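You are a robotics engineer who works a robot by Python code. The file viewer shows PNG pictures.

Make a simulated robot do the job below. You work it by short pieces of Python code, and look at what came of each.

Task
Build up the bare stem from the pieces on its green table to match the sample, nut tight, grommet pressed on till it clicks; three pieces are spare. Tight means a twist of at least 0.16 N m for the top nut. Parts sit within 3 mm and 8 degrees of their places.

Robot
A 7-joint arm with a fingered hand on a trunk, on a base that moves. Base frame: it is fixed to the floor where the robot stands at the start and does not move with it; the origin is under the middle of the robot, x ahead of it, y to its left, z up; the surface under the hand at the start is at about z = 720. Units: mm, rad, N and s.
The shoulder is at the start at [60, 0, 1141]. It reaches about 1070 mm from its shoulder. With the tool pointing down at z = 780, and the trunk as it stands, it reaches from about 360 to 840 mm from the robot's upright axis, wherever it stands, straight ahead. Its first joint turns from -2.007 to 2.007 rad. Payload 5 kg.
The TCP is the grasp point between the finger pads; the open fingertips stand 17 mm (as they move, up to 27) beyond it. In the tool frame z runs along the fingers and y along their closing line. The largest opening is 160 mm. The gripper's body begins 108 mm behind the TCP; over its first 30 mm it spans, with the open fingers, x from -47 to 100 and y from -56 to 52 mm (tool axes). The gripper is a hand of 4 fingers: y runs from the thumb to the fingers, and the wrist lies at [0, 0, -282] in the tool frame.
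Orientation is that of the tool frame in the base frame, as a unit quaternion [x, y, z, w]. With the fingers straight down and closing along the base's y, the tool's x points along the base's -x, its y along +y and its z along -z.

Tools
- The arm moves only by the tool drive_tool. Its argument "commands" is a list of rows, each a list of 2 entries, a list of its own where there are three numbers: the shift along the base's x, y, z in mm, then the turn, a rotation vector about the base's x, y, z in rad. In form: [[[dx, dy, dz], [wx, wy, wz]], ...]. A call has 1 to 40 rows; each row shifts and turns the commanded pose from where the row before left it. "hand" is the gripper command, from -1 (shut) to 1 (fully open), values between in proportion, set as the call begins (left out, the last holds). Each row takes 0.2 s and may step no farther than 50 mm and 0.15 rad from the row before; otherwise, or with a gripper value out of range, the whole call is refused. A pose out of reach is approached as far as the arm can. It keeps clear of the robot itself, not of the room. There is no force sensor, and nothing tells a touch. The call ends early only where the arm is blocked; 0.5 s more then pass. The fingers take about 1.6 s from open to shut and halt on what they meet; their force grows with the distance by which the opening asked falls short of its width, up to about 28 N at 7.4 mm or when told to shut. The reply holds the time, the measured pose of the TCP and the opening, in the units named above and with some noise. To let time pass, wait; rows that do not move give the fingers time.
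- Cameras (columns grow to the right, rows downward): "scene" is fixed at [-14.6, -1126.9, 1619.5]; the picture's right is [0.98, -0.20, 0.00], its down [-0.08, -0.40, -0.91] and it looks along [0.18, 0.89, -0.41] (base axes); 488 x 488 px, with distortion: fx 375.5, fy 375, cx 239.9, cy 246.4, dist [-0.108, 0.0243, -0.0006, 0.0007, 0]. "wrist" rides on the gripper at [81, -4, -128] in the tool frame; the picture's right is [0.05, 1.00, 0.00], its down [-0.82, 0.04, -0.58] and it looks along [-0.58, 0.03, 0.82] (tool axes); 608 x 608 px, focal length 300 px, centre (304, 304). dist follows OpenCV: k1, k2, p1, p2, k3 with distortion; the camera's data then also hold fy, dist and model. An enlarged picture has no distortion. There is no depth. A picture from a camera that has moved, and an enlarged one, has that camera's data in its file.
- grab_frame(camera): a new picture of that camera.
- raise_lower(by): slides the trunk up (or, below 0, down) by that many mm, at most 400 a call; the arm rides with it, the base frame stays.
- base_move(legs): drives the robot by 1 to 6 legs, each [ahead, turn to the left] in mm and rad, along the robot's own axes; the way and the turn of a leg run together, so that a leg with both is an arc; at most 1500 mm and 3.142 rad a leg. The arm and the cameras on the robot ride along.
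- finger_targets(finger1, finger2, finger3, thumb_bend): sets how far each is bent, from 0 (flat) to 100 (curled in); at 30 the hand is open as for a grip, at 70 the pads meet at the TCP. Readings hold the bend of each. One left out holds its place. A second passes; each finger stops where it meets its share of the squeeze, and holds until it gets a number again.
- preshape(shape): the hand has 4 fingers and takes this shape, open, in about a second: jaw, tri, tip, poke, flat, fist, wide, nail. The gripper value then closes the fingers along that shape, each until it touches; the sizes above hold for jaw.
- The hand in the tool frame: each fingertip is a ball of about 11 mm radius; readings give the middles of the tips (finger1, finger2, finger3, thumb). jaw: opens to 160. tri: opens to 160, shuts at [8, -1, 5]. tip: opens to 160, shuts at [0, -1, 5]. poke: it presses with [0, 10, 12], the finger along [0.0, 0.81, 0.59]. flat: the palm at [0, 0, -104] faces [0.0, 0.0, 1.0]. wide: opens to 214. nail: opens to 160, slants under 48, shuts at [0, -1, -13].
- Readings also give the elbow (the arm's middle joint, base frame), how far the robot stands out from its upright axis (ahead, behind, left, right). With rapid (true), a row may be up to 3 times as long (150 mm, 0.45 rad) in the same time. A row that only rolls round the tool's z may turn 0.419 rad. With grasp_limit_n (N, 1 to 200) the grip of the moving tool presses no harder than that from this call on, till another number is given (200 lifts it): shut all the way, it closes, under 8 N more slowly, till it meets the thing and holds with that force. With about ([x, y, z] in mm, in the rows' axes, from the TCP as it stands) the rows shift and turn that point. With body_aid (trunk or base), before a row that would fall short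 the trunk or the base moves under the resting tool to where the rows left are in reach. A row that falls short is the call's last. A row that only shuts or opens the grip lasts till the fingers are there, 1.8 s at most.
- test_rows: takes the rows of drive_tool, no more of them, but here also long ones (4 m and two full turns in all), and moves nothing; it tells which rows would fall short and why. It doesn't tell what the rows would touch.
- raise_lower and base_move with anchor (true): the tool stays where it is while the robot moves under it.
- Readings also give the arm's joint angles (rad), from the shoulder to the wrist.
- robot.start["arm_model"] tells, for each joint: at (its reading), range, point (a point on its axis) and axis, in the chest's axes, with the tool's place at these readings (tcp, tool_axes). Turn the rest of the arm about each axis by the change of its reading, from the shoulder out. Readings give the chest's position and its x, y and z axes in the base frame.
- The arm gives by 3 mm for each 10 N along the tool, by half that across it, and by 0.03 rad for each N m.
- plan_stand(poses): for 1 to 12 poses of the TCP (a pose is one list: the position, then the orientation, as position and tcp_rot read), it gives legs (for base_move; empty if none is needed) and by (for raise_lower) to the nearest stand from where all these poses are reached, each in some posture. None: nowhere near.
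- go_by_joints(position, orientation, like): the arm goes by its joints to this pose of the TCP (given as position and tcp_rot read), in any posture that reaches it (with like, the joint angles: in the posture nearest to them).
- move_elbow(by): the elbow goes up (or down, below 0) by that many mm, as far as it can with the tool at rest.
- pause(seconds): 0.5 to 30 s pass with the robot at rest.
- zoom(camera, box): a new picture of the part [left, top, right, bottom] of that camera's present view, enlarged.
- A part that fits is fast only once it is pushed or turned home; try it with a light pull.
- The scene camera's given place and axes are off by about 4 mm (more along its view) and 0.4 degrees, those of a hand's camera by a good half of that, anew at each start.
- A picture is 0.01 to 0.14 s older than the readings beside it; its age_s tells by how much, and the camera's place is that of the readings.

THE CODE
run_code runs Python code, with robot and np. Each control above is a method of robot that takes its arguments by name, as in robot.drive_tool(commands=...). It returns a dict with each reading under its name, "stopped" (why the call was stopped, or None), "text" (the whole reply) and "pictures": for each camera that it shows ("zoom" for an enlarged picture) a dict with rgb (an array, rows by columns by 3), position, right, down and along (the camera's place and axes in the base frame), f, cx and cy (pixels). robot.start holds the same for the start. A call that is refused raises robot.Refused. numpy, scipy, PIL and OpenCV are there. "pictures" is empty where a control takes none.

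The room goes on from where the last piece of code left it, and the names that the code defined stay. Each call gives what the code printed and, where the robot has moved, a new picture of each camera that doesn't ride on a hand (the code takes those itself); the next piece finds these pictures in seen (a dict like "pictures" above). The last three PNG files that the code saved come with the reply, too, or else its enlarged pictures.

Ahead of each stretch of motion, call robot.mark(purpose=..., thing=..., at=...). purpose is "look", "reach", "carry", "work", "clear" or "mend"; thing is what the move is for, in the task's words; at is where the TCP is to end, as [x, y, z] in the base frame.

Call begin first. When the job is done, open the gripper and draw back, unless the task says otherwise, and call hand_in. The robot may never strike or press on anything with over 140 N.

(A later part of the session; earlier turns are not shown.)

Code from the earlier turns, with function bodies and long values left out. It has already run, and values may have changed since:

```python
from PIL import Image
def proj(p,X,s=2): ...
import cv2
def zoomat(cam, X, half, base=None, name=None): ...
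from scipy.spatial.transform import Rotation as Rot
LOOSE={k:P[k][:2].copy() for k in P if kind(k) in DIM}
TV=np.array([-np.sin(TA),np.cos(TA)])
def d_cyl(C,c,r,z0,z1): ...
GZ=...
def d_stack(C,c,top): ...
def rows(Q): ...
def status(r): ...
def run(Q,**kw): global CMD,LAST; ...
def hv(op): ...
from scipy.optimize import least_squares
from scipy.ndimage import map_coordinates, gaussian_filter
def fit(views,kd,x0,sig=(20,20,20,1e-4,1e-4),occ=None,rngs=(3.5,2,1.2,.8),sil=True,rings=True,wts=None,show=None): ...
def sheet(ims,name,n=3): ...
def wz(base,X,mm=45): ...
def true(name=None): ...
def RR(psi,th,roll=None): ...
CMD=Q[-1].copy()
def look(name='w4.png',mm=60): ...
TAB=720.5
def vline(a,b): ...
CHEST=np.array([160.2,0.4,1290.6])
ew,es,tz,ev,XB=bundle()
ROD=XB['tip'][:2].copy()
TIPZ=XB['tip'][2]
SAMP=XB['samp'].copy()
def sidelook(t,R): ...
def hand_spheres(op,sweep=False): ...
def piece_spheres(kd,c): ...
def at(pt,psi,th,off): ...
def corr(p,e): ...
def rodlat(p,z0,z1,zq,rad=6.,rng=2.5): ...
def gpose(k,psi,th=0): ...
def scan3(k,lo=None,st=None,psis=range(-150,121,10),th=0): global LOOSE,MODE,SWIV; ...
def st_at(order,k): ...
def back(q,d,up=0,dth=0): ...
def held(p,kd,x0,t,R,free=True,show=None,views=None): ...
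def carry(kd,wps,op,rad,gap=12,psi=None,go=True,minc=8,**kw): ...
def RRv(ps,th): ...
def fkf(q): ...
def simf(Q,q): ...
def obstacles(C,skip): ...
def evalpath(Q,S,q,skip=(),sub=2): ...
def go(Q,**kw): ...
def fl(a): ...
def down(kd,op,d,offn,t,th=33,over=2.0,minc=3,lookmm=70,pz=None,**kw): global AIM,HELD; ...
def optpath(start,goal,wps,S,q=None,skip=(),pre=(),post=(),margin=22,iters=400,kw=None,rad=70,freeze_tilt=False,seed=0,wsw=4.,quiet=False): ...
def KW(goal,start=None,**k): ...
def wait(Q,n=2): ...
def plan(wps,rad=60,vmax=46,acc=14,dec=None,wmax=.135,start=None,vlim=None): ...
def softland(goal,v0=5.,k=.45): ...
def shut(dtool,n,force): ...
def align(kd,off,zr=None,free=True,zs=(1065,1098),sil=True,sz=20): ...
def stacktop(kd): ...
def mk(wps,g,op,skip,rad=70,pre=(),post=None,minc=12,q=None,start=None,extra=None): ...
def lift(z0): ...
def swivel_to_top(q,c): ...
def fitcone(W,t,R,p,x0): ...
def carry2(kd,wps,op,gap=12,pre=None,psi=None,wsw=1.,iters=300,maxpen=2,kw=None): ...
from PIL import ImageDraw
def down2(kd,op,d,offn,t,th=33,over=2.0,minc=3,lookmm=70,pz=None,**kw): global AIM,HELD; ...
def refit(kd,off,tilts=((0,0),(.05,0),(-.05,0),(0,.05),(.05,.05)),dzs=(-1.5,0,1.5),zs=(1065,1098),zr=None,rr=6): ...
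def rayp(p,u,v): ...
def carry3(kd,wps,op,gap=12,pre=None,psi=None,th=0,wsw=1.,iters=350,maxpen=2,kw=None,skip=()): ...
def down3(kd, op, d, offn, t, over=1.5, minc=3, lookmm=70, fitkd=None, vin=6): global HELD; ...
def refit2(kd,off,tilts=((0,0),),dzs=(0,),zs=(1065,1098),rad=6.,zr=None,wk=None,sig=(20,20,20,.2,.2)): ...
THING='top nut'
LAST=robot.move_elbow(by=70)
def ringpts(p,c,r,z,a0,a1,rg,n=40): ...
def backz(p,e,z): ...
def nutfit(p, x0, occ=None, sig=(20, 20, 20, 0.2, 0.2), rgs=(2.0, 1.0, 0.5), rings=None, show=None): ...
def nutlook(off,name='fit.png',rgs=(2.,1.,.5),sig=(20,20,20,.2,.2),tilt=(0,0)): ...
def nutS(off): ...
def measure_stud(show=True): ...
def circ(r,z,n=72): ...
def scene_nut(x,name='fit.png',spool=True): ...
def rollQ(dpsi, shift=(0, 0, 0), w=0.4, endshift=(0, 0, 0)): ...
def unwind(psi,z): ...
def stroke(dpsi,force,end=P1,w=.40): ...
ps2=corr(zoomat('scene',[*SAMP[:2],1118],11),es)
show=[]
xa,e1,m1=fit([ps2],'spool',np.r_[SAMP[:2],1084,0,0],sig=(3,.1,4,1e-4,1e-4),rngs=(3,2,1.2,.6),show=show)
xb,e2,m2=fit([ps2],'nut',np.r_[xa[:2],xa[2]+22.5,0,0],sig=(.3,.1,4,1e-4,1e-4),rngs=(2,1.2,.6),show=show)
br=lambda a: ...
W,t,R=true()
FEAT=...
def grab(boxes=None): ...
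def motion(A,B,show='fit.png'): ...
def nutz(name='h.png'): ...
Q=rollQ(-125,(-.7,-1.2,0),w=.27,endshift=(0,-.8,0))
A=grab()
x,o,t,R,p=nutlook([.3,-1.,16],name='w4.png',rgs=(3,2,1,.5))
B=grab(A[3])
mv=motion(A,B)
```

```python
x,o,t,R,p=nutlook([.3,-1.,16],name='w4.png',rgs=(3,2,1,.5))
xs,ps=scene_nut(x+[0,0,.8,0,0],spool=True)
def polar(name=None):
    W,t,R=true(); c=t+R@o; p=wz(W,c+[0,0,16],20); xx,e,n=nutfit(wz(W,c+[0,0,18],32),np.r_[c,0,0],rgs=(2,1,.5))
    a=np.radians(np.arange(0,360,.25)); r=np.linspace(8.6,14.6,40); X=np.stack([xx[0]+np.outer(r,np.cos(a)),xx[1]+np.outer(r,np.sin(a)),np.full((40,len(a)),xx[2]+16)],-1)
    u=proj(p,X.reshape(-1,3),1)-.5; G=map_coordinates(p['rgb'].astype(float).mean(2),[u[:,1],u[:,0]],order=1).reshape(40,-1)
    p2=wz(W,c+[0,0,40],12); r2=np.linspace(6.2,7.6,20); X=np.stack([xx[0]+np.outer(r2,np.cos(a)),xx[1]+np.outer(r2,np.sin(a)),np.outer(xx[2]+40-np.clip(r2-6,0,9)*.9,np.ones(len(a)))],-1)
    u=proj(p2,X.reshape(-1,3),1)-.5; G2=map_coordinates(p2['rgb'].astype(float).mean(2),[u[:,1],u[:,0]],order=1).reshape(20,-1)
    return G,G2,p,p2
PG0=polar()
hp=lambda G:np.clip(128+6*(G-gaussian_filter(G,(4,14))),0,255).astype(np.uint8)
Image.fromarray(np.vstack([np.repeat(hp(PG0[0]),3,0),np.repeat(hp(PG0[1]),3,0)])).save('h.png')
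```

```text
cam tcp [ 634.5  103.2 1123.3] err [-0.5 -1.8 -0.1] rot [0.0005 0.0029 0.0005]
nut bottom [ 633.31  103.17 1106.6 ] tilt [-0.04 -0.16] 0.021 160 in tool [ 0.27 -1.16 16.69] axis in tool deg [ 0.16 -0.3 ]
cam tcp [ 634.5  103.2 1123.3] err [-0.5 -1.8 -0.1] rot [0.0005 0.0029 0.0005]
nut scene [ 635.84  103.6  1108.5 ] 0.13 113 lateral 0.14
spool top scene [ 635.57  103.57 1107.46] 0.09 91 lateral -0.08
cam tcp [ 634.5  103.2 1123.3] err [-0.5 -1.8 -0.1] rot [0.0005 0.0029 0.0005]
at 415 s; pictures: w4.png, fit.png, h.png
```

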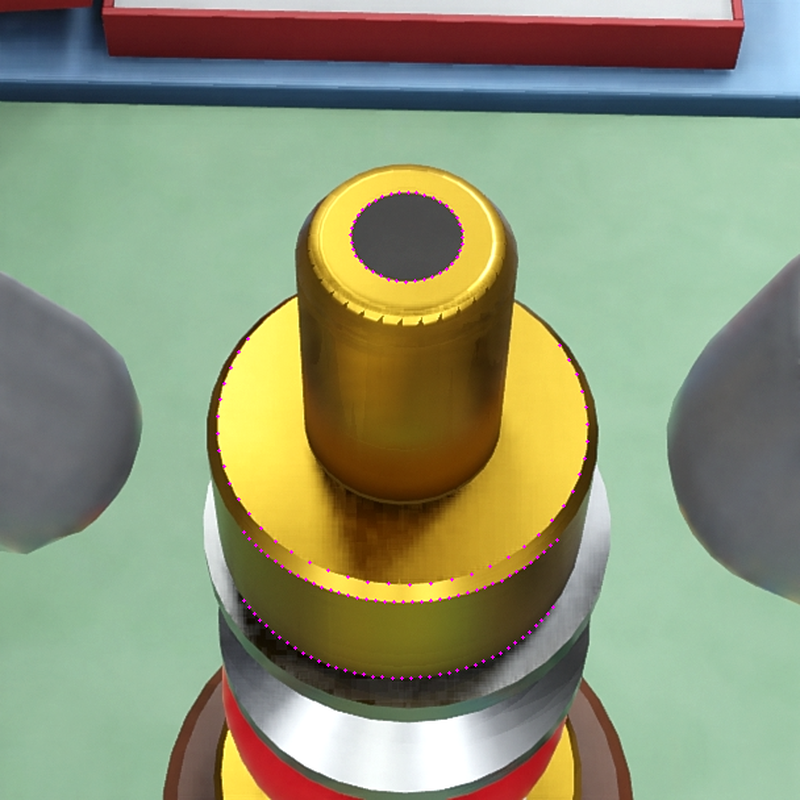

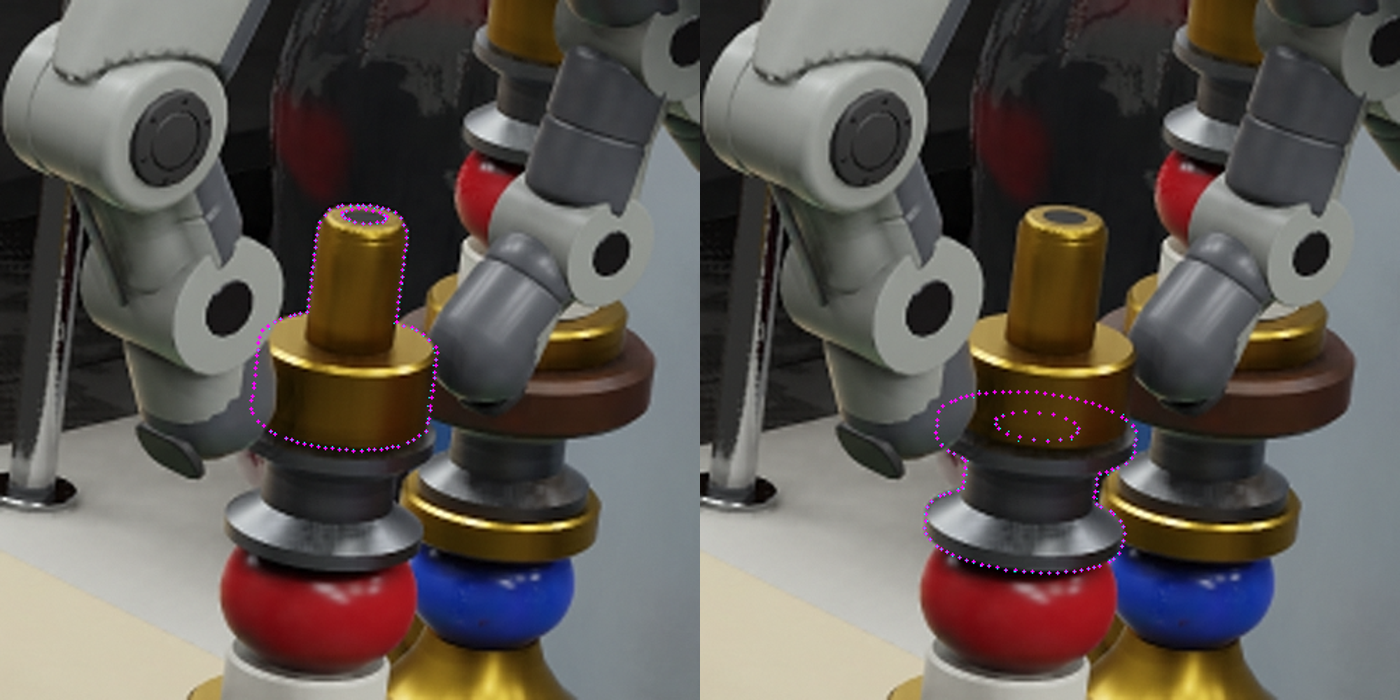

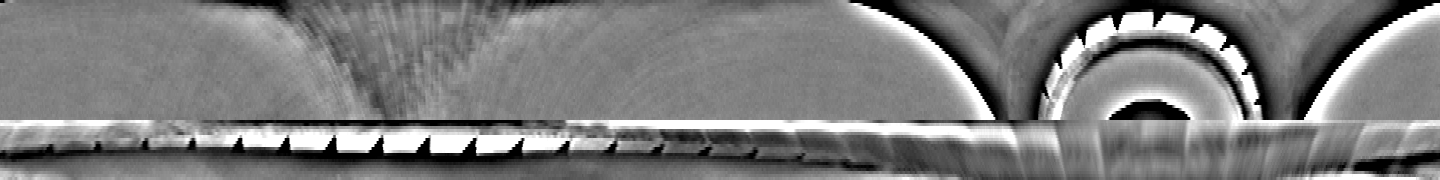

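```python
def phase(G2,a0=50,a1=140):
    h=(G2-gaussian_filter(G2,(0,14))).mean(0); a=np.arange(len(h))*.25; m=(a>a0)&(a<a1); w=np.hanning(m.sum())
    z=(h[m]*w*np.exp(-1j*np.radians(a[m])*32)).sum(); return float((-np.degrees(np.angle(z))/32)%11.25),float(abs(z)/m.sum())
print('phase before',phase(PG0[1]))
FEAT.update({'lug':None,'casec':[655,-270,760]}); FEAT['casec']=None
robot.mark(purpose='work',thing=THING,at=fl(CMD))
run(np.array([CMD]*4+[CMD+[0,0,0,-a,0] for a in (1.5,4,7,9,10)]),hand=-1,grasp_limit_n=28); print(LAST['bend'],LAST['fingertips'])
A=grab(); x,o,t,R,p=nutlook([.3,-1.,16.5],name='w4.png',rgs=(3,2,1,.5)); PG1=polar(); print('phase loaded',phase(PG1[1]))
run(np.array([CMD]*3),hand=hv(44))
B=grab(A[3]); mv=motion(A,B); print('twist N m',round(-mv[5]/30,3)); x,o,t,R,p=nutlook([.3,-1.,16.5],name='w5.png',rgs=(3,2,1,.5)); PG2=polar(); print('phase after',phase(PG2[1]))
Image.fromarray(np.vstack([np.repeat(hp(G[i]),3,0)[:,:800] for i in (0,1) for G in (PG0,PG1,PG2)])).save('w5.png')
```

```text
phase before (10.26129344471455, 1.2532207520196972)
t 417.9 stop None pos [634.1, 102.0, 1122.6] err [-0.9 -3.  -0.7] rot err [ 0.0015 -0.0013  0.0056] grip 27.2 tips [0.0, 22.7, 5.6] [-0.4, -24.8, 2.8] q [-0.337, 0.227, -0.101, 2.149, -0.201, 0.892, -0.134] elbow [340.4, 36.7, 1661.3] chest z 1291.7
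[23.0, 64.0, 26.0, 63.0] [[30.2, 99.0, 3.7], [0.0, 22.7, 5.6], [-30.1, 95.4, 4.3], [-0.4, -24.8, 2.8]]
cam tcp [ 634.5  101.2 1123.5] err [-0.5 -3.8  0.2] rot [-0.0009 -0.0023  0.0064]
cam tcp [ 634.5  101.2 1123.5] err [-0.5 -3.8  0.2] rot [-0.0009 -0.0023  0.0064]
nut bottom [ 633.33  102.64 1107.6 ] tilt [-0.19 -0.22] 0.016 142 in tool [ 1.55 -1.09 15.9 ] axis in tool deg [ 0.15 -0.07]
cam tcp [ 634.5  101.2 1123.5] err [-0.5 -3.8  0.2] rot [-0.0009 -0.0023  0.0064]
phase loaded (10.573076842122248, 1.3519378732517153)
t 419.6 stop None pos [635.0, 103.8, 1123.4] err [ 0.  -1.2  0.1] rot err [0.0042 0.0016 0.0028] grip 43.6 tips [-0.8, 32.5, 6.1] [0.4, -35.3, 3.5] q [-0.339, 0.229, -0.101, 2.147, -0.199, 0.895, -0.131] elbow [340.4, 36.7, 1661.3] chest z 1291.7
cam tcp [ 632.8  104.1 1123.8] err [-2.2 -0.9  0.4] rot [ 0.0008 -0.0014  0.0025]
green bad 0.82
shift mm [-0.35  2.22  0.15] turn mrad [ 0.32  1.2  -3.73] resid px {'nut': np.float64(0.0), 'light': np.float64(0.01), 'black': np.float64(0.02), 'lug2': np.float64(0.01), 'case': np.float64(0.78)}
twist N m 0.124
cam tcp [ 632.8  104.1 1123.8] err [-2.2 -0.9  0.4] rot [ 0.0008 -0.0014  0.0025]
nut bottom [ 630.73  109.01 1110.6 ] tilt [5.03 1.06] 0.102 110 in tool [ 5.11 -1.58 13.15] axis in tool deg [-5.07  0.61]
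cam tcp [ 632.8  104.1 1123.8] err [-2.2 -0.9  0.4] rot [ 0.0008 -0.0014  0.0025]
phase after (7.404466761262998, 1.315760263588369)
at 420 s; pictures: scene, w4.png, fit.png, w5.png
```

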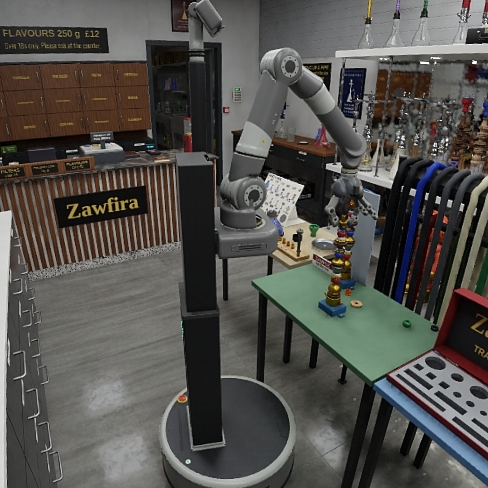

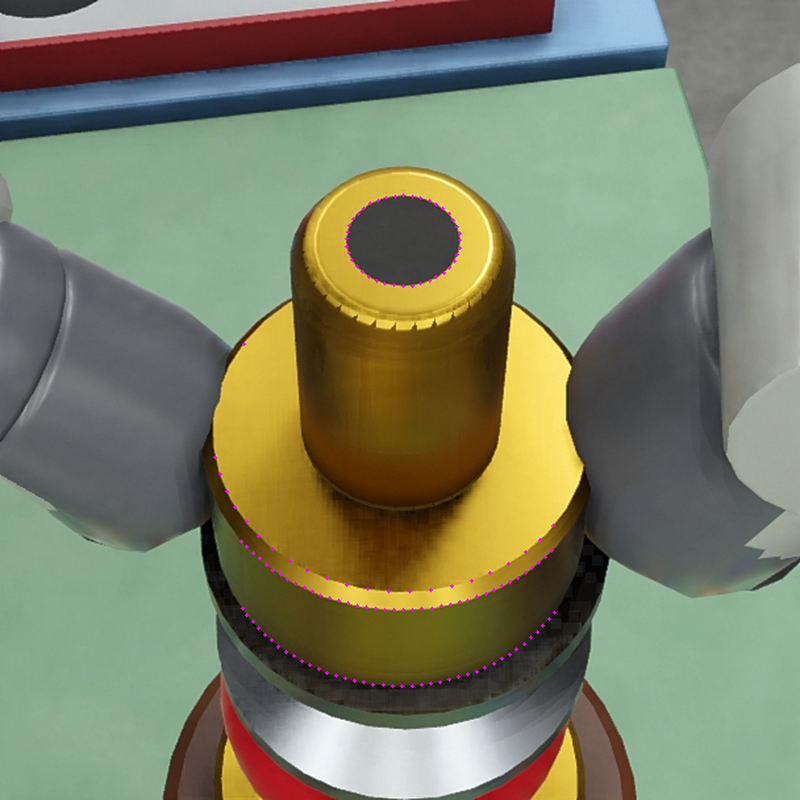

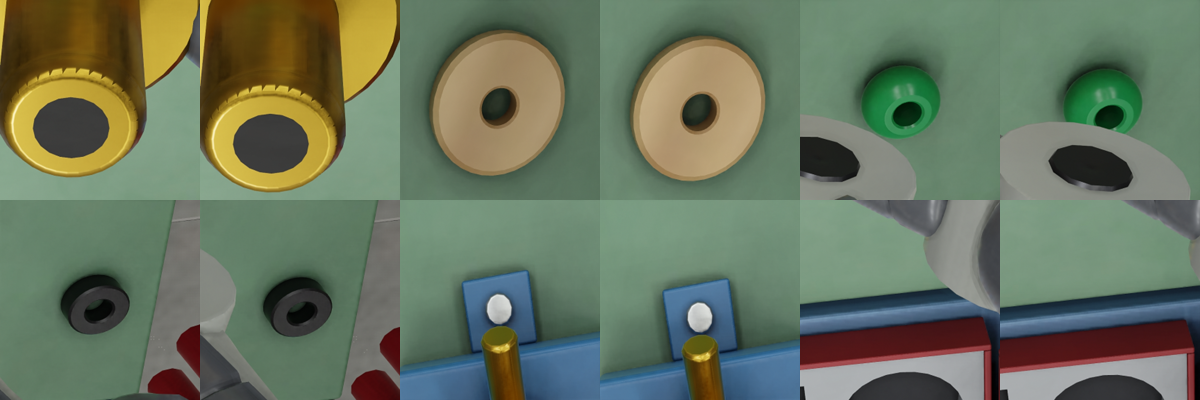

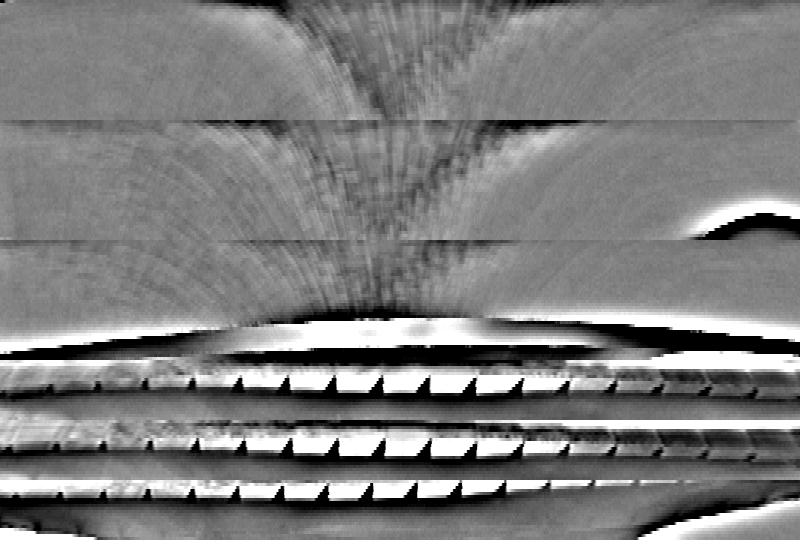

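```python
print(LAST['pictures'].keys(),[k for k in LAST])
F0=robot.grab_frame(camera='wrist'); print(F0.keys(),F0['pictures']['wrist'].keys(),F0['text'][:300])
def feats(W,t):
    g=cv2.cvtColor(W['rgb'],cv2.COLOR_RGB2GRAY); P=cv2.goodFeaturesToTrack(g,400,.01,7)[:,0,:]
    D=np.array(W['along'])+np.outer((P[:,0]+.5-W['cx'])/W['f'],W['right'])+np.outer((P[:,1]+.5-W['cy'])/W['f'],W['down']); o=np.array(W['position'])
    return P,D,o
Image.fromarray(F0['pictures']['wrist']['rgb'][::-1,::-1]).resize((912,912),Image.LANCZOS).save('w4.png')
```

```text
dict_keys([]) ['stopped', 'text', 't', 'position', 'tcp_rot', 'grip_width', 'shape', 'bend', 'fingertips', 'joint angles', 'elbow', "joints allow a turn about the tool's z of", 'trunk travel left (down, up)', 'robot x, y, heading', 'stands out', 'chest position', 'chest axes', 'pictures']
dict_keys(['stopped', 'text', 'taken', 'pictures']) dict_keys(['position', 'right', 'down', 'along', 'f', 'cx', 'cy', 'age_s', 'rgb']) taken
at 420 s; pictures: w4.png
```

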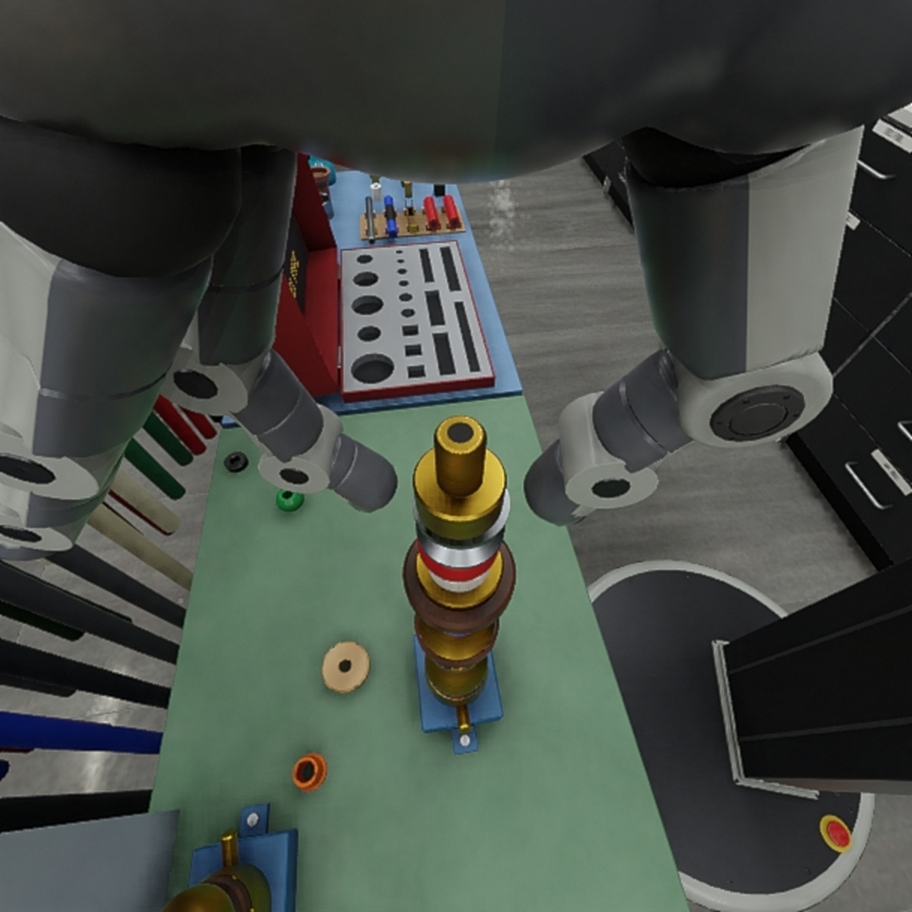

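```python
def track(Wa,Wb,t,quiet=False):
    ga,gb=[cv2.GaussianBlur(cv2.cvtColor(q['rgb'],cv2.COLOR_RGB2GRAY),(0,0),.9) for q in (Wa,Wb)]
    m=np.zeros((912,912),np.uint8); m[195:395,325:500]=1; m[590:880,190:400]=1; m[715:790,440:540]=1; m=cv2.resize(m,(608,608),interpolation=cv2.INTER_NEAREST)[::-1,::-1].copy()
    P=cv2.goodFeaturesToTrack(ga,200,.02,5,mask=m)[:,0,:]; X=backz(Wa,P+.5,735.)
    Xn=t+np.array([0,0,23.5]); un=proj(Wa,Xn,1)-.5; P=np.vstack([P,[un]]).astype(np.float32); X=np.vstack([X,Xn]); w=np.r_[np.ones(len(P)-1),5.]
    P2,st,_=cv2.calcOpticalFlowPyrLK(ga,gb,P,None,winSize=(19,19),maxLevel=1,criteria=(3,60,1e-4)); u0=proj(Wa,X,1)
    J=np.stack([(proj(Wa,X-(d_[:3]+np.cross(d_[3:]*1e-3,X-t))*.1,1)-u0)/.1 for d_ in np.eye(6)],-1)
    f=lambda v:((J@v-(P2-P))*(w*st[:,0])[:,None]).ravel(); s=least_squares(f,np.zeros(6),loss='cauchy',f_scale=.06)
    return s.x,float(np.median(abs(s.fun))),len(P)
x,o,t,R,p=nutlook([-.5,-1.,16.5],name='w4.png',rgs=(2,1,.5)); PG0=polar(); print('phase before',phase(PG0[1]))
sh=R@np.array([o[0]+.15,0,0]); c1=CMD+np.r_[sh[:2],0,0,0]
robot.mark(purpose='work',thing=THING,at=fl(c1))
Q=np.array([CMD]+[c1]*6+[c1+[0,0,0,-a,0] for a in (1,3,5,6.3,6.85,7)])
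LAST=robot.drive_tool(commands=rows(Q),hand=-1,grasp_limit_n=200); CMD=Q[-1].copy()
FR=[robot.grab_frame(camera='wrist') for i in range(7)]
status(LAST); print([f['taken'] for f in FR],[f['pictures']['wrist']['age_s'] for f in FR])
x,o,t,R,p=nutlook([.3,-1.,16.5],name='w4.png',rgs=(2,1,.5)); PG1=polar(); print('phase loaded',phase(PG1[1]))
FR.append(robot.grab_frame(camera='wrist'))
for f in FR[1:]:
    v,e,n=track(FR[0]['pictures']['wrist'],f['pictures']['wrist'],t); print(np.round(v,2),round(e,3),n)
```

```text
cam tcp [ 632.8  104.1 1123.8] err [-2.2 -0.9  0.4] rot [ 0.0008 -0.0014  0.0025]
nut bottom [ 631.92  103.4  1107.83] tilt [-0.12 -0.2 ] 0.017 160 in tool [-0.6  -1.   15.93] axis in tool deg [ 0.18 -0.1 ]
cam tcp [ 632.8  104.1 1123.8] err [-2.2 -0.9  0.4] rot [ 0.0008 -0.0014  0.0025]
phase before (10.712567699469936, 1.341943954252251)
t 423.5 stop None pos [634.6, 103.5, 1120.4] err [-0.4 -1.  -2.9] rot err [ 0.0056 -0.0029  0.0118] grip 26.6 tips [-0.2, 22.5, 6.7] [0.3, -24.7, 3.4] q [-0.351, 0.227, -0.119, 2.149, -0.192, 0.892, -0.024] elbow [339.8, 39.5, 1661.9] chest z 1291.7
['', '', '', '', '', '', ''] [0.05, 0.05, 0.05, 0.05, 0.05, 0.05, 0.05]
cam tcp [ 634.4  103.3 1122.5] err [-0.7 -1.3 -0.8] rot [ 0.0024 -0.0029  0.0114]
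nut bottom [ 633.4   103.71 1106.88] tilt [-0.07 -0.23] 0.018 143 in tool [ 0.38 -1.03 15.63] axis in tool deg [ 0.21 -0.07]
cam tcp [ 634.4  103.3 1122.5] err [-0.7 -1.3 -0.8] rot [ 0.0024 -0.0029  0.0114]
phase loaded (10.619583598747758, 1.332330146771454)
[ 0.01  0.05  0.08 -0.1   0.06 -0.11] 0.079 119
[-0.   -0.01 -0.01  0.   -0.02 -0.  ] 0.006 119
[ 0.01  0.04  0.06 -0.07  0.03 -0.09] 0.063 119
[-0.   -0.01 -0.02  0.03 -0.04  0.03] 0.026 119
[-0.    0.01  0.02 -0.03  0.02 -0.04] 0.029 119
[-0.    0.01  0.02 -0.03  0.02 -0.03] 0.026 119
[ 0.    0.01  0.01 -0.03  0.02 -0.03] 0.025 119
at 424 s; pictures: scene, w4.png
```

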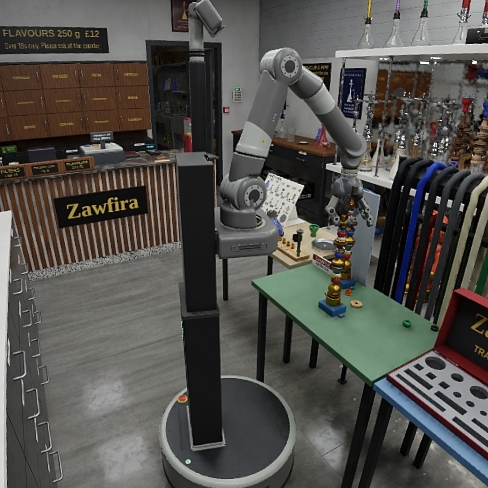

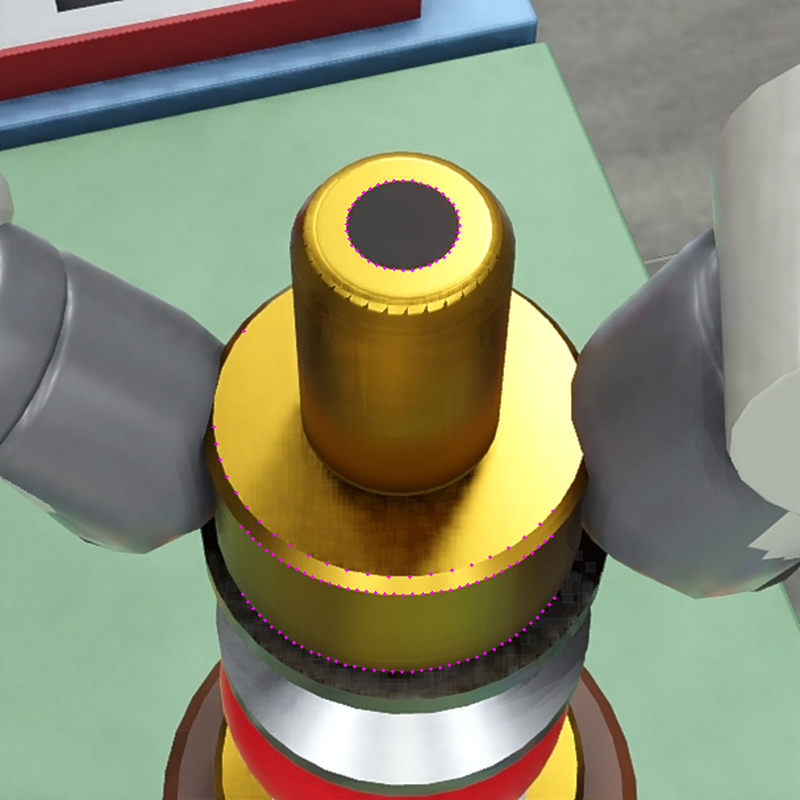

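```python
FEAT['grommet']=[*LOOSE['grommet'],735]; FEAT['case']=None; FEAT['slug']=[*(SAMP[:2]-57*TV),729]; FEAT['green']=None
A=grab()
robot.mark(purpose='clear',thing=THING,at=fl(CMD))
run(np.array([CMD]*3),hand=hv(44))
B=grab(A[3]); mv=motion(A,B); print('twist N m (zooms)',round(-mv[5]/30,3))
v,e,n=track(A[0],B[0],A[1]); print(np.round(v,2),round(e,3),n,'twist N m (plain)',round(-v[5]/30,3))
x,o,t,R,p=nutlook([0,-1.,16.],name='w4.png',rgs=(2,1,.5)); PG2=polar(); print('phase after',phase(PG2[1])); nutz()
```

```text
cam tcp [ 634.4  103.3 1122.5] err [-0.7 -1.3 -0.8] rot [ 0.0024 -0.0029  0.0114]
t 426.0 stop None pos [634.9, 103.9, 1120.8] err [-0.1 -0.6 -2.5] rot err [-0.0057  0.      0.0005] grip 42.8 tips [0.1, 32.8, 7.5] [0.1, -34.9, 4.1] q [-0.358, 0.23, -0.12, 2.145, -0.202, 0.899, -0.003] elbow [339.9, 40.9, 1659.1] chest z 1291.7
cam tcp [ 634.7  103.6 1123.3] err [-0.4 -0.9 -0.1] rot [-0.0073 -0.0003 -0.002 ]
shift mm [0.35 0.42 0.46] turn mrad [ -8.26   1.62 -11.57] resid px {'nut': np.float64(0.0), 'light': np.float64(0.02), 'grommet': np.float64(0.02), 'black': np.float64(0.03), 'lug2': np.float64(0.05), 'slug': np.float64(0.04)}
twist N m (zooms) 0.386
[  0.42   0.33   0.64  -8.01   1.82 -11.37] 0.071 123 twist N m (plain) 0.379
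cam tcp [ 634.7  103.6 1123.3] err [-0.4 -0.9 -0.1] rot [-0.0073 -0.0003 -0.002 ]
nut bottom [ 633.27  103.61 1107.28] tilt [-0.2  -0.15] 0.017 160 in tool [ 0.09 -1.4  16.01] axis in tool deg [-0.22 -0.13]
cam tcp [ 634.7  103.6 1123.3] err [-0.4 -0.9 -0.1] rot [-0.0073 -0.0003 -0.002 ]
phase after (10.120409286260543, 1.2821672967081919)
cam tcp [ 634.7  103.6 1123.3] err [-0.4 -0.9 -0.1] rot [-0.0073 -0.0003 -0.002 ]
nut z 1108.56 0.11 128
at 426 s; pictures: scene, fit.png, w4.png, h.png
```

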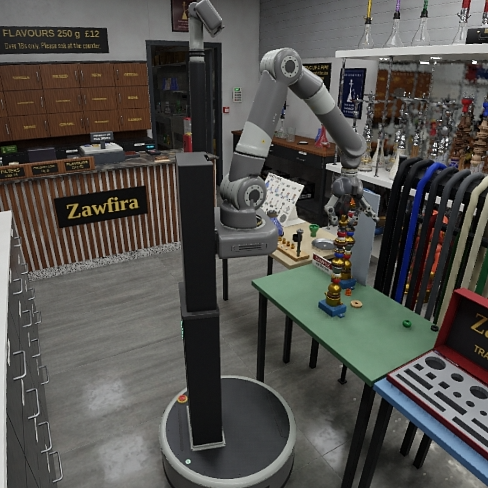

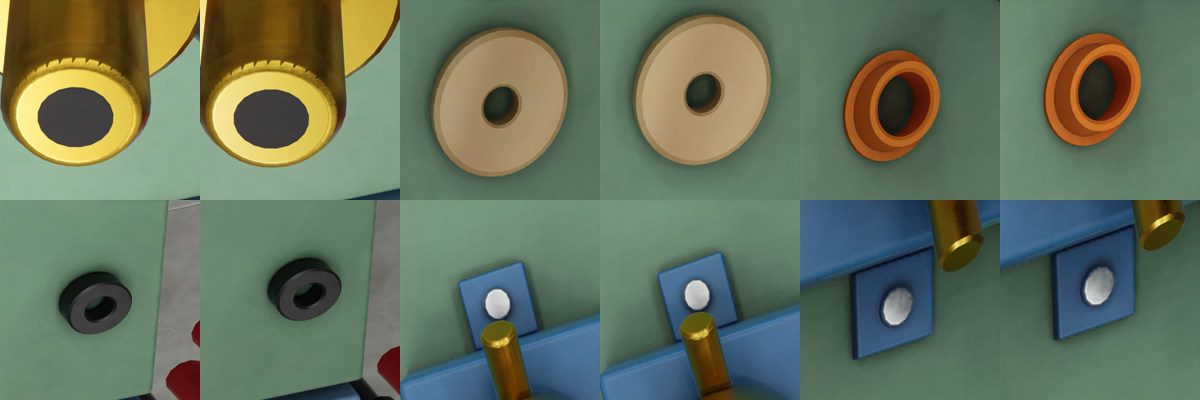

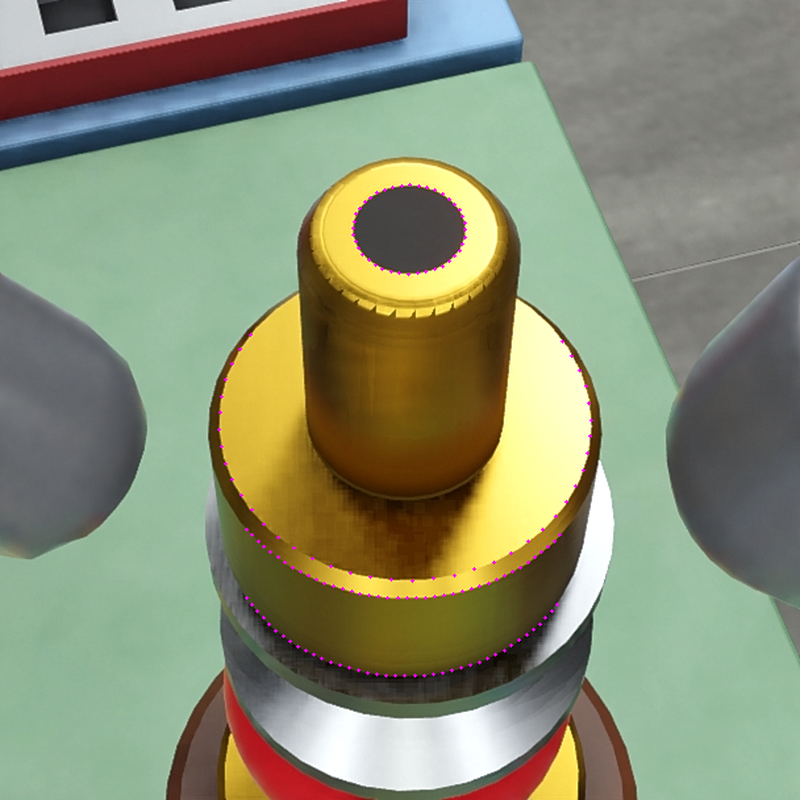

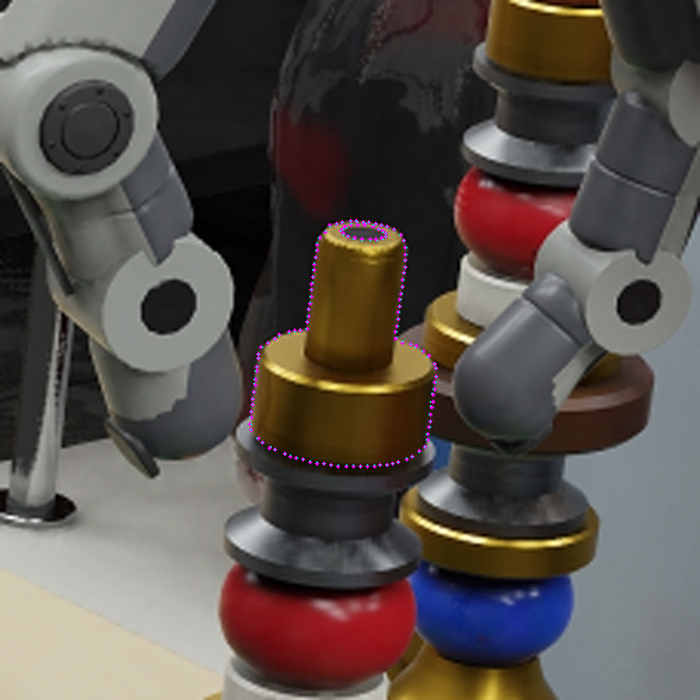

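```python
print(LAST['trunk travel left (down, up)'],CHEST)
STACKTOP=1123.5; TIPZ0=TIPZ
_ds=d_stack
def d_stack(C,c,top):
    D=[d_cyl(C,c,28,700,min(top,1040))]
    if top>1040: D+= [d_cyl(C,c,21,700,1049),d_cyl(C,c,18,700,min(top,1124))]
    if top>1120: D.append(d_cyl(C,c,8 if top<1140 else 13,700,1148))
    return np.minimum.reduce(D)
GZ['grommet']=14.; S=hand_spheres(40,True); q0=np.array(LAST['joint angles'])
def gtest(psi,th,q,wps=None,iters=250):
    g=gpose('grommet',psi,th)
    Q,c,pen=optpath(CMD,g,wps or [[690,150,1200,10,0],[752,200,1050,psi,th]],S,q=q,skip=('grommet',),pre=[CMD+[0,0,55,25,0]],post=[g+[0,0,80,0,0]],kw=KW(g),iters=iters,wsw=0.)
    D,V,names,qs=evalpath(Q,S,q,('grommet',)); print(psi,th,{n:int(v) for n,v in zip(names,V[:,14:].min(1)) if v<35},'end',{n:int(v) for n,v in zip(names,V[:,-1]) if v<35}); return Q,g
Q,g=gtest(58,0,q0)
```

```text
[-900.0, 90.0] [1.6020e+02 4.0000e-01 1.2906e+03]
cost 21.7 pen 2.6 rows 29 its 249 wps [[700, 93, 1123, 6, 0], [749, 123, 974, 49, 0]]
 clr 0stac 0stac 1stac 6stac 11stac 10stac 9stac 7stac 7stac 9stac 15stac 17stac 23stac 31stac 35stac 38stac 39stac 31stac 23stac 22stac 25stac 28stac 23stac 30stac 18samp 15samp 14samp 14samp 14samp 14samp
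 margins [1.6  0.48 2.36 0.42 2.37 1.83 0.85] q end [-0.25  1.29  0.16  1.44 -0.49  0.51 -2.09]
58 0 {'rod': 26, 'stack': 6, 'samp': 14, 'sblock': 23, 'slug': 33} end {'rod': 31, 'stack': 14, 'samp': 14, 'sblock': 23, 'slug': 33}
at 426 s; pictures: none, as the robot has not moved
```

```python
C0=CHEST.copy(); CM0=CMD.copy(); CHEST=C0+[0,0,70]; CMD=CM0+[0,0,70,0,0]
try:
    for psi,th in ((58,0),(56,1.5)):
        g=gpose('grommet',psi,th)
        Q,c,pen=optpath(CMD,g,[[700,110,1190,10,0],[750,165,1000,psi,th]],S,q=q0,skip=('grommet',),post=[g+[0,0,80,0,0]],kw=KW(g),iters=400,wsw=3.)
        D,V,names,qs=evalpath(Q,S,q0,('grommet',)); print(psi,th,{n:int(v) for n,v in zip(names,V.min(1)) if v<35},'end',{n:int(v) for n,v in zip(names,V[:,-1]) if v<35})
finally: CHEST=C0; CMD=CM0
```

```text
cost 21.3 pen 2.6 rows 29 its 399 wps [[662, 93, 1187, -18, 0], [751, 119, 988, 47, 0]]
 clr 33stac 33stac 33stac 32stac 31stac 29stac 27stac 25stac 24stac 22stac 22stac 22stac 26stac 27stac 29stac 36stac 41stac 31stac 21stac 22stac 28stac 28stac 23stac 30stac 18samp 15samp 14samp 14samp 14samp 14samp
 margins [1.6  0.54 2.33 0.42 2.26 1.96 0.98] q end [-0.23  1.46  0.19  1.29 -0.6   0.5  -2.02]
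58 0 {'rod': 32, 'stack': 15, 'samp': 14, 'sblock': 23, 'slug': 33} end {'rod': 32, 'stack': 15, 'samp': 14, 'sblock': 23, 'slug': 33}
cost 19.8 pen 1.3 rows 30 its 399 wps [[674, 102, 1189, -13, 0], [749, 140, 991, 56, 1]]
 clr 33stac 33stac 33stac 32stac 30stac 28stac 27stac 25stac 23stac 22stac 21stac 22stac 25stac 30stac 32stac 37stac 45stac 49stac 33stac 22stac 23stac 29stac 32stac 25stac 28stac 21samp 19samp 19samp 18stac 14stac 12stac
 margins [1.6  0.54 2.3  0.42 2.29 1.96 0.92] q end [-0.22  1.45  0.19  1.32 -0.57  0.45 -1.99]
56 1.5 {'rod': 29, 'stack': 12, 'samp': 19, 'sblock': 22, 'slug': 34} end {'rod': 29, 'stack': 12, 'samp': 19, 'sblock': 22, 'slug': 34}
at 426 s; pictures: none, as the robot has not moved
```

```python
t_,R_,pj,aj=fkf(q0); w=CMD[:3]+[0,0,282]; E_=pj[3]
pz_=corr(zoomat('scene',(w+E_)/2-[0,0,50],70),es); im=Image.fromarray(pz_['rgb']).resize((1000,1000),Image.LANCZOS); dr=ImageDraw.Draw(im); k=1000/pz_['rgb'].shape[0]
for f,r_ in list(zip(np.linspace(0,1,12),np.linspace(50,62,12)))[::1]:
    X=w+(E_-w)*f; u,v=proj(pz_,X,1)*k; rr=r_*pz_['f']*k/((X-pz_['position'])@np.array(pz_['along'])); dr.ellipse([u-rr,v-rr,u+rr,v+rr],outline='yellow')
for z_,r_ in ((282,56),(230,40),(190,33),(138,50)):
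    X=CMD[:3]+[0,0,z_]; u,v=proj(pz_,X,1)*k; rr=r_*pz_['f']*k/((X-pz_['position'])@np.array(pz_['along'])); dr.ellipse([u-rr,v-rr,u+rr,v+rr],outline='red')
im.save('h.png')
def swiv(q,c,dq3):
    q=np.array(q,float); Rt=RR(*c[3:]); tgt=q[2]+dq3
    for i in range(60):
        t,R,p,a=fkf(q); J=np.vstack([np.cross(a,(t-p)/400).T,a.T]); n=np.linalg.svd(J)[2][-1]
        q=q+n*np.clip((tgt-q[2])/n[2],-.05,.05)+np.linalg.pinv(J)@np.r_[(c[:3]-t)/400,Rot.from_matrix(Rt@R.T).as_rotvec()]
    return q
g=gpose('grommet',57,1); Qt=plan([CMD+[0,0,60,15,0],[690,105,1185,-5,0],[752,150,990,54,1],g+[0,0,80,0,0],g],rad=[35,70,70,35],**KW(g))
for dq in (0,-.3,-.6,-.9):
    q=swiv(q0,CMD,dq); D,V,names,qs=evalpath(Qt,S,q,('grommet',)); print(dq,np.round(fkf(q)[2][3]),np.round(qs[-1],2),'min|q6|',round(abs(qs[:,5]).min(),2),{n:int(v) for n,v in zip(names,V[:,20:].min(1)) if v<45})
```

```text
0 [ 339.   39. 1659.] [-0.26  1.28  0.14  1.46 -0.43  0.47 -2.1 ] min|q6| 0.47 {'rod': 30, 'stack': 12, 'samp': 17, 'shub': 37, 'sblock': 23, 'slug': 34}
-0.3 [ 334.   63. 1657.] [-0.34  1.27  0.02  1.46 -0.14  0.46 -2.3 ] min|q6| 0.46 {'rod': 33, 'stack': 20, 'samp': 17, 'shub': 37, 'sblock': 23, 'slug': 34}
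-0.6 [ 328.   92. 1653.] [-0.42  1.28 -0.08  1.46  0.1   0.46 -2.49] min|q6| 0.46 {'rod': 33, 'stack': 20, 'samp': 17, 'shub': 37, 'sblock': 23, 'slug': 34}
-0.9 [ 320.  136. 1641.] [-0.48  1.28 -0.17  1.46  0.3   0.49 -2.64] min|q6| 0.49 {'rod': 33, 'stack': 20, 'samp': 17, 'shub': 37, 'sblock': 23, 'slug': 34}
at 426 s; pictures: h.png
```

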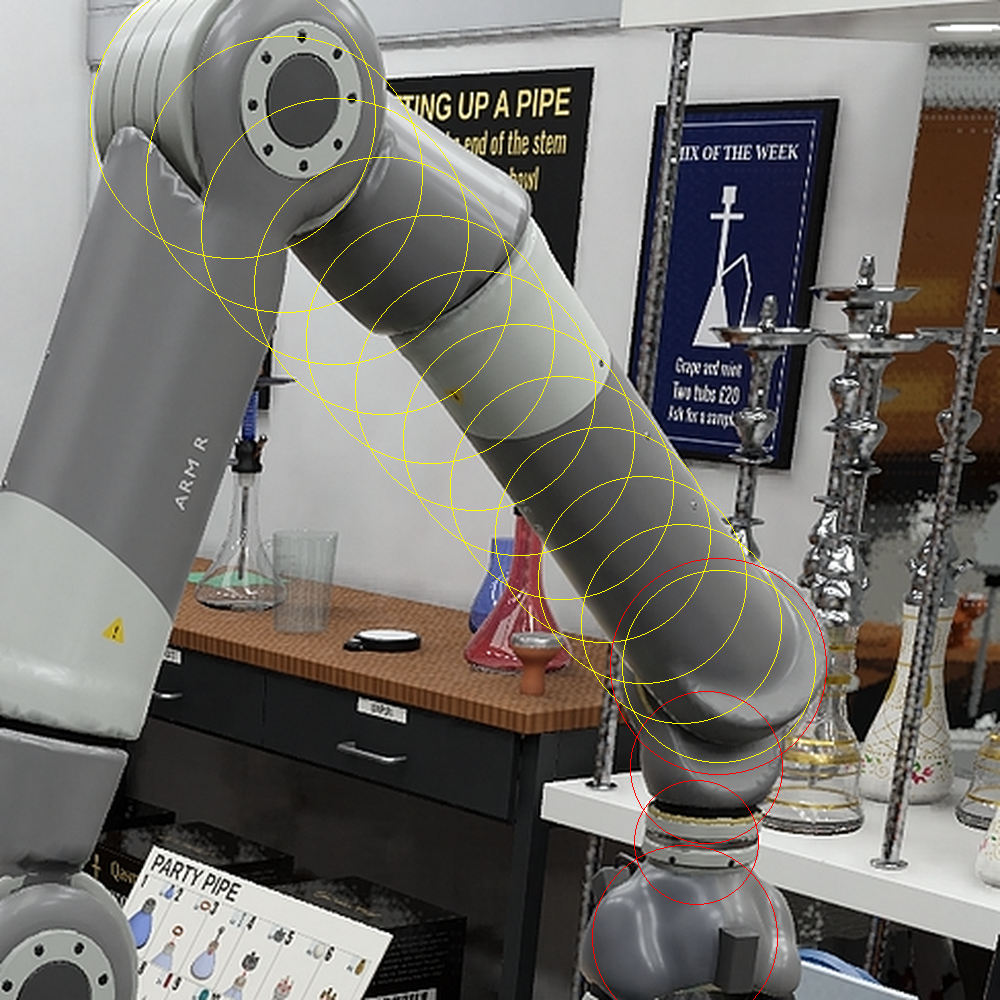

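```python
g=gpose('grommet',57,1)
Q=plan([CMD+[0,0,62,12,0],[690,100,1188,-10,0],[754,150,990,52,1],g+[0,-4,85,0,0],g],rad=[35,70,70,35],**KW(g))
D,V,names,qs=evalpath(Q,hand_spheres(43),LAST['joint angles'],('grommet',)); print(len(Q),' '.join('%d%s'%(V[:,i].min(),names[V[:,i].argmin()][:4]) for i in range(0,len(D),2)))
if V[:,10:].min()>11:
    THING='grommet'; robot.mark(purpose='reach',thing=THING,at=fl(g))
    go(Q)
    W,t,R,p=look(mm=45); show=[]; x=held(p,'grommet',np.r_[LOOSE['grommet'],TAB,0,0],t,R,free=False,show=show)
    Image.fromarray(show[0]).resize((800,800)).save('fit.png')
```

```text
31 2stac 2stac 7stac 13stac 16stac 19stac 21stac 22stac 24stac 26stac 29stac 32stac 35stac 40stac 43stac 47stac 55stac 55stac 34stac 20stac 20stac 27stac 29stac 26stac 29samp 22samp 19samp 18samp 17stac 14stac 12stac
t 432.3 stop None pos [757.7, 205.6, 738.2] err [-1.8 -1.5 -1.5] rot err [ 0.0008  0.002  -0.0022] grip 43.1 tips [0.0, 31.9, 6.1] [0.1, -34.9, 4.1] q [-0.248, 1.283, 0.147, 1.463, -0.45, 0.471, -2.089] elbow [590.0, 97.8, 1363.5] chest z 1290.7
cam tcp [ 793.2  243.9 2159. ] err [  33.7   36.9 1419.3] rot [ 0.0029  0.0006 -0.0025]
grommet [760.4 206.6 720.5] tilt deg [0. 0.] nan 0 tips over its bottom [1432.5 1434.3] centre in tool [  77.1    4.  1425.8]
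at 432 s; pictures: scene, w4.png, fit.png
```

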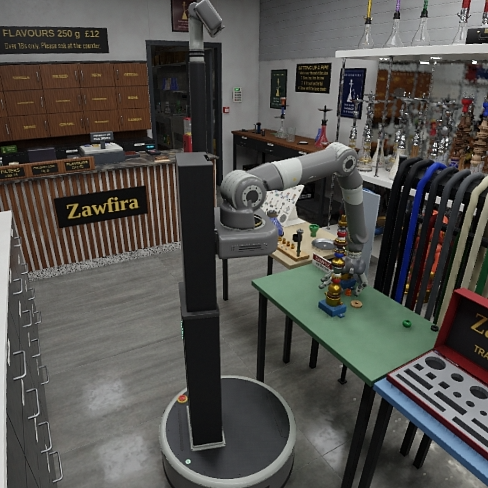

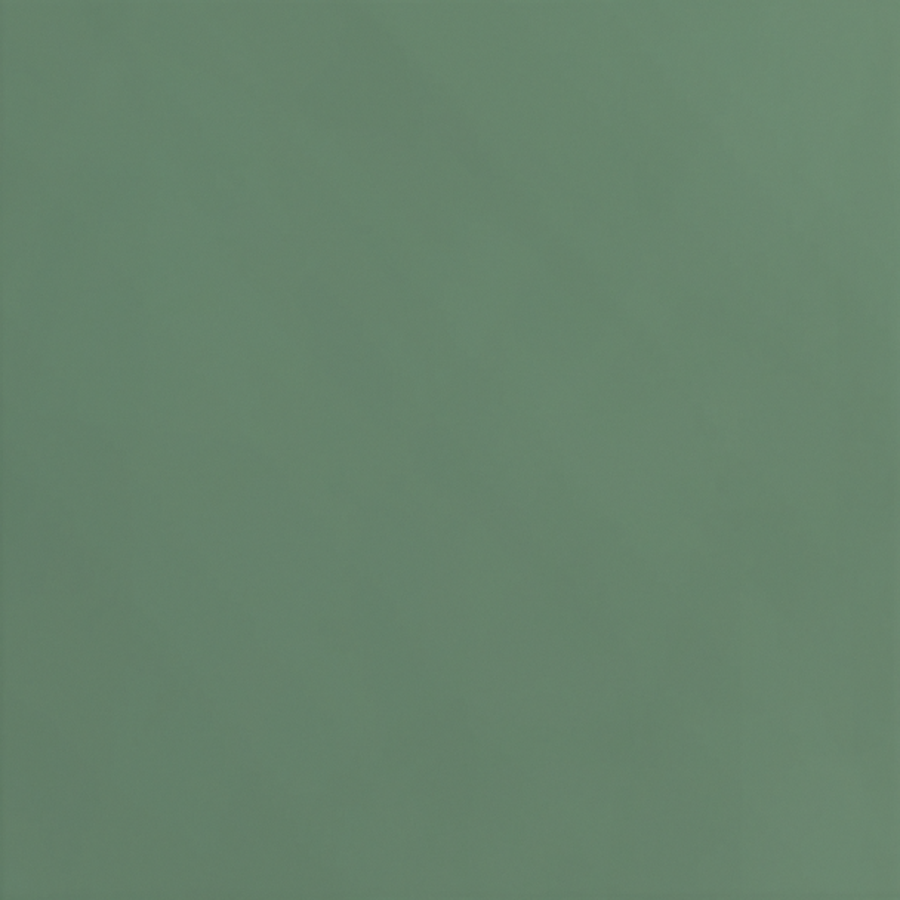

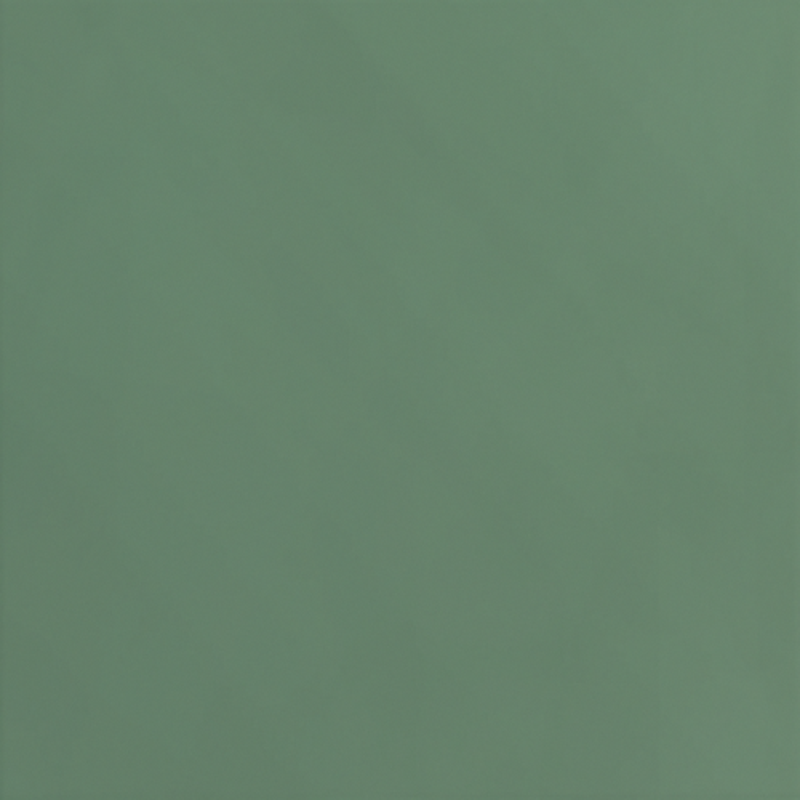

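```python
CHEST=np.array(CHEST,float).copy(); C0=np.array([81.,-4,-128])
W,t,R,p=look(mm=40); show=[]; x=held(p,'grommet',np.r_[LOOSE['grommet'],TAB,0,0],t,R,free=False,show=show)
Image.fromarray(show[0]).resize((800,800)).save('fit.png')
```

```text
cam tcp [758.9 204.9 739.1] err [-0.7 -2.1 -0.6] rot [ 0.0029  0.0006 -0.0025]
grommet [760.8 208.1 719.9] tilt deg [ 0. -0.] 0.06 128 tips over its bottom [13.2 15. ] centre in tool [-3.6  0.1  7.8]
at 432 s; pictures: w4.png, fit.png
```

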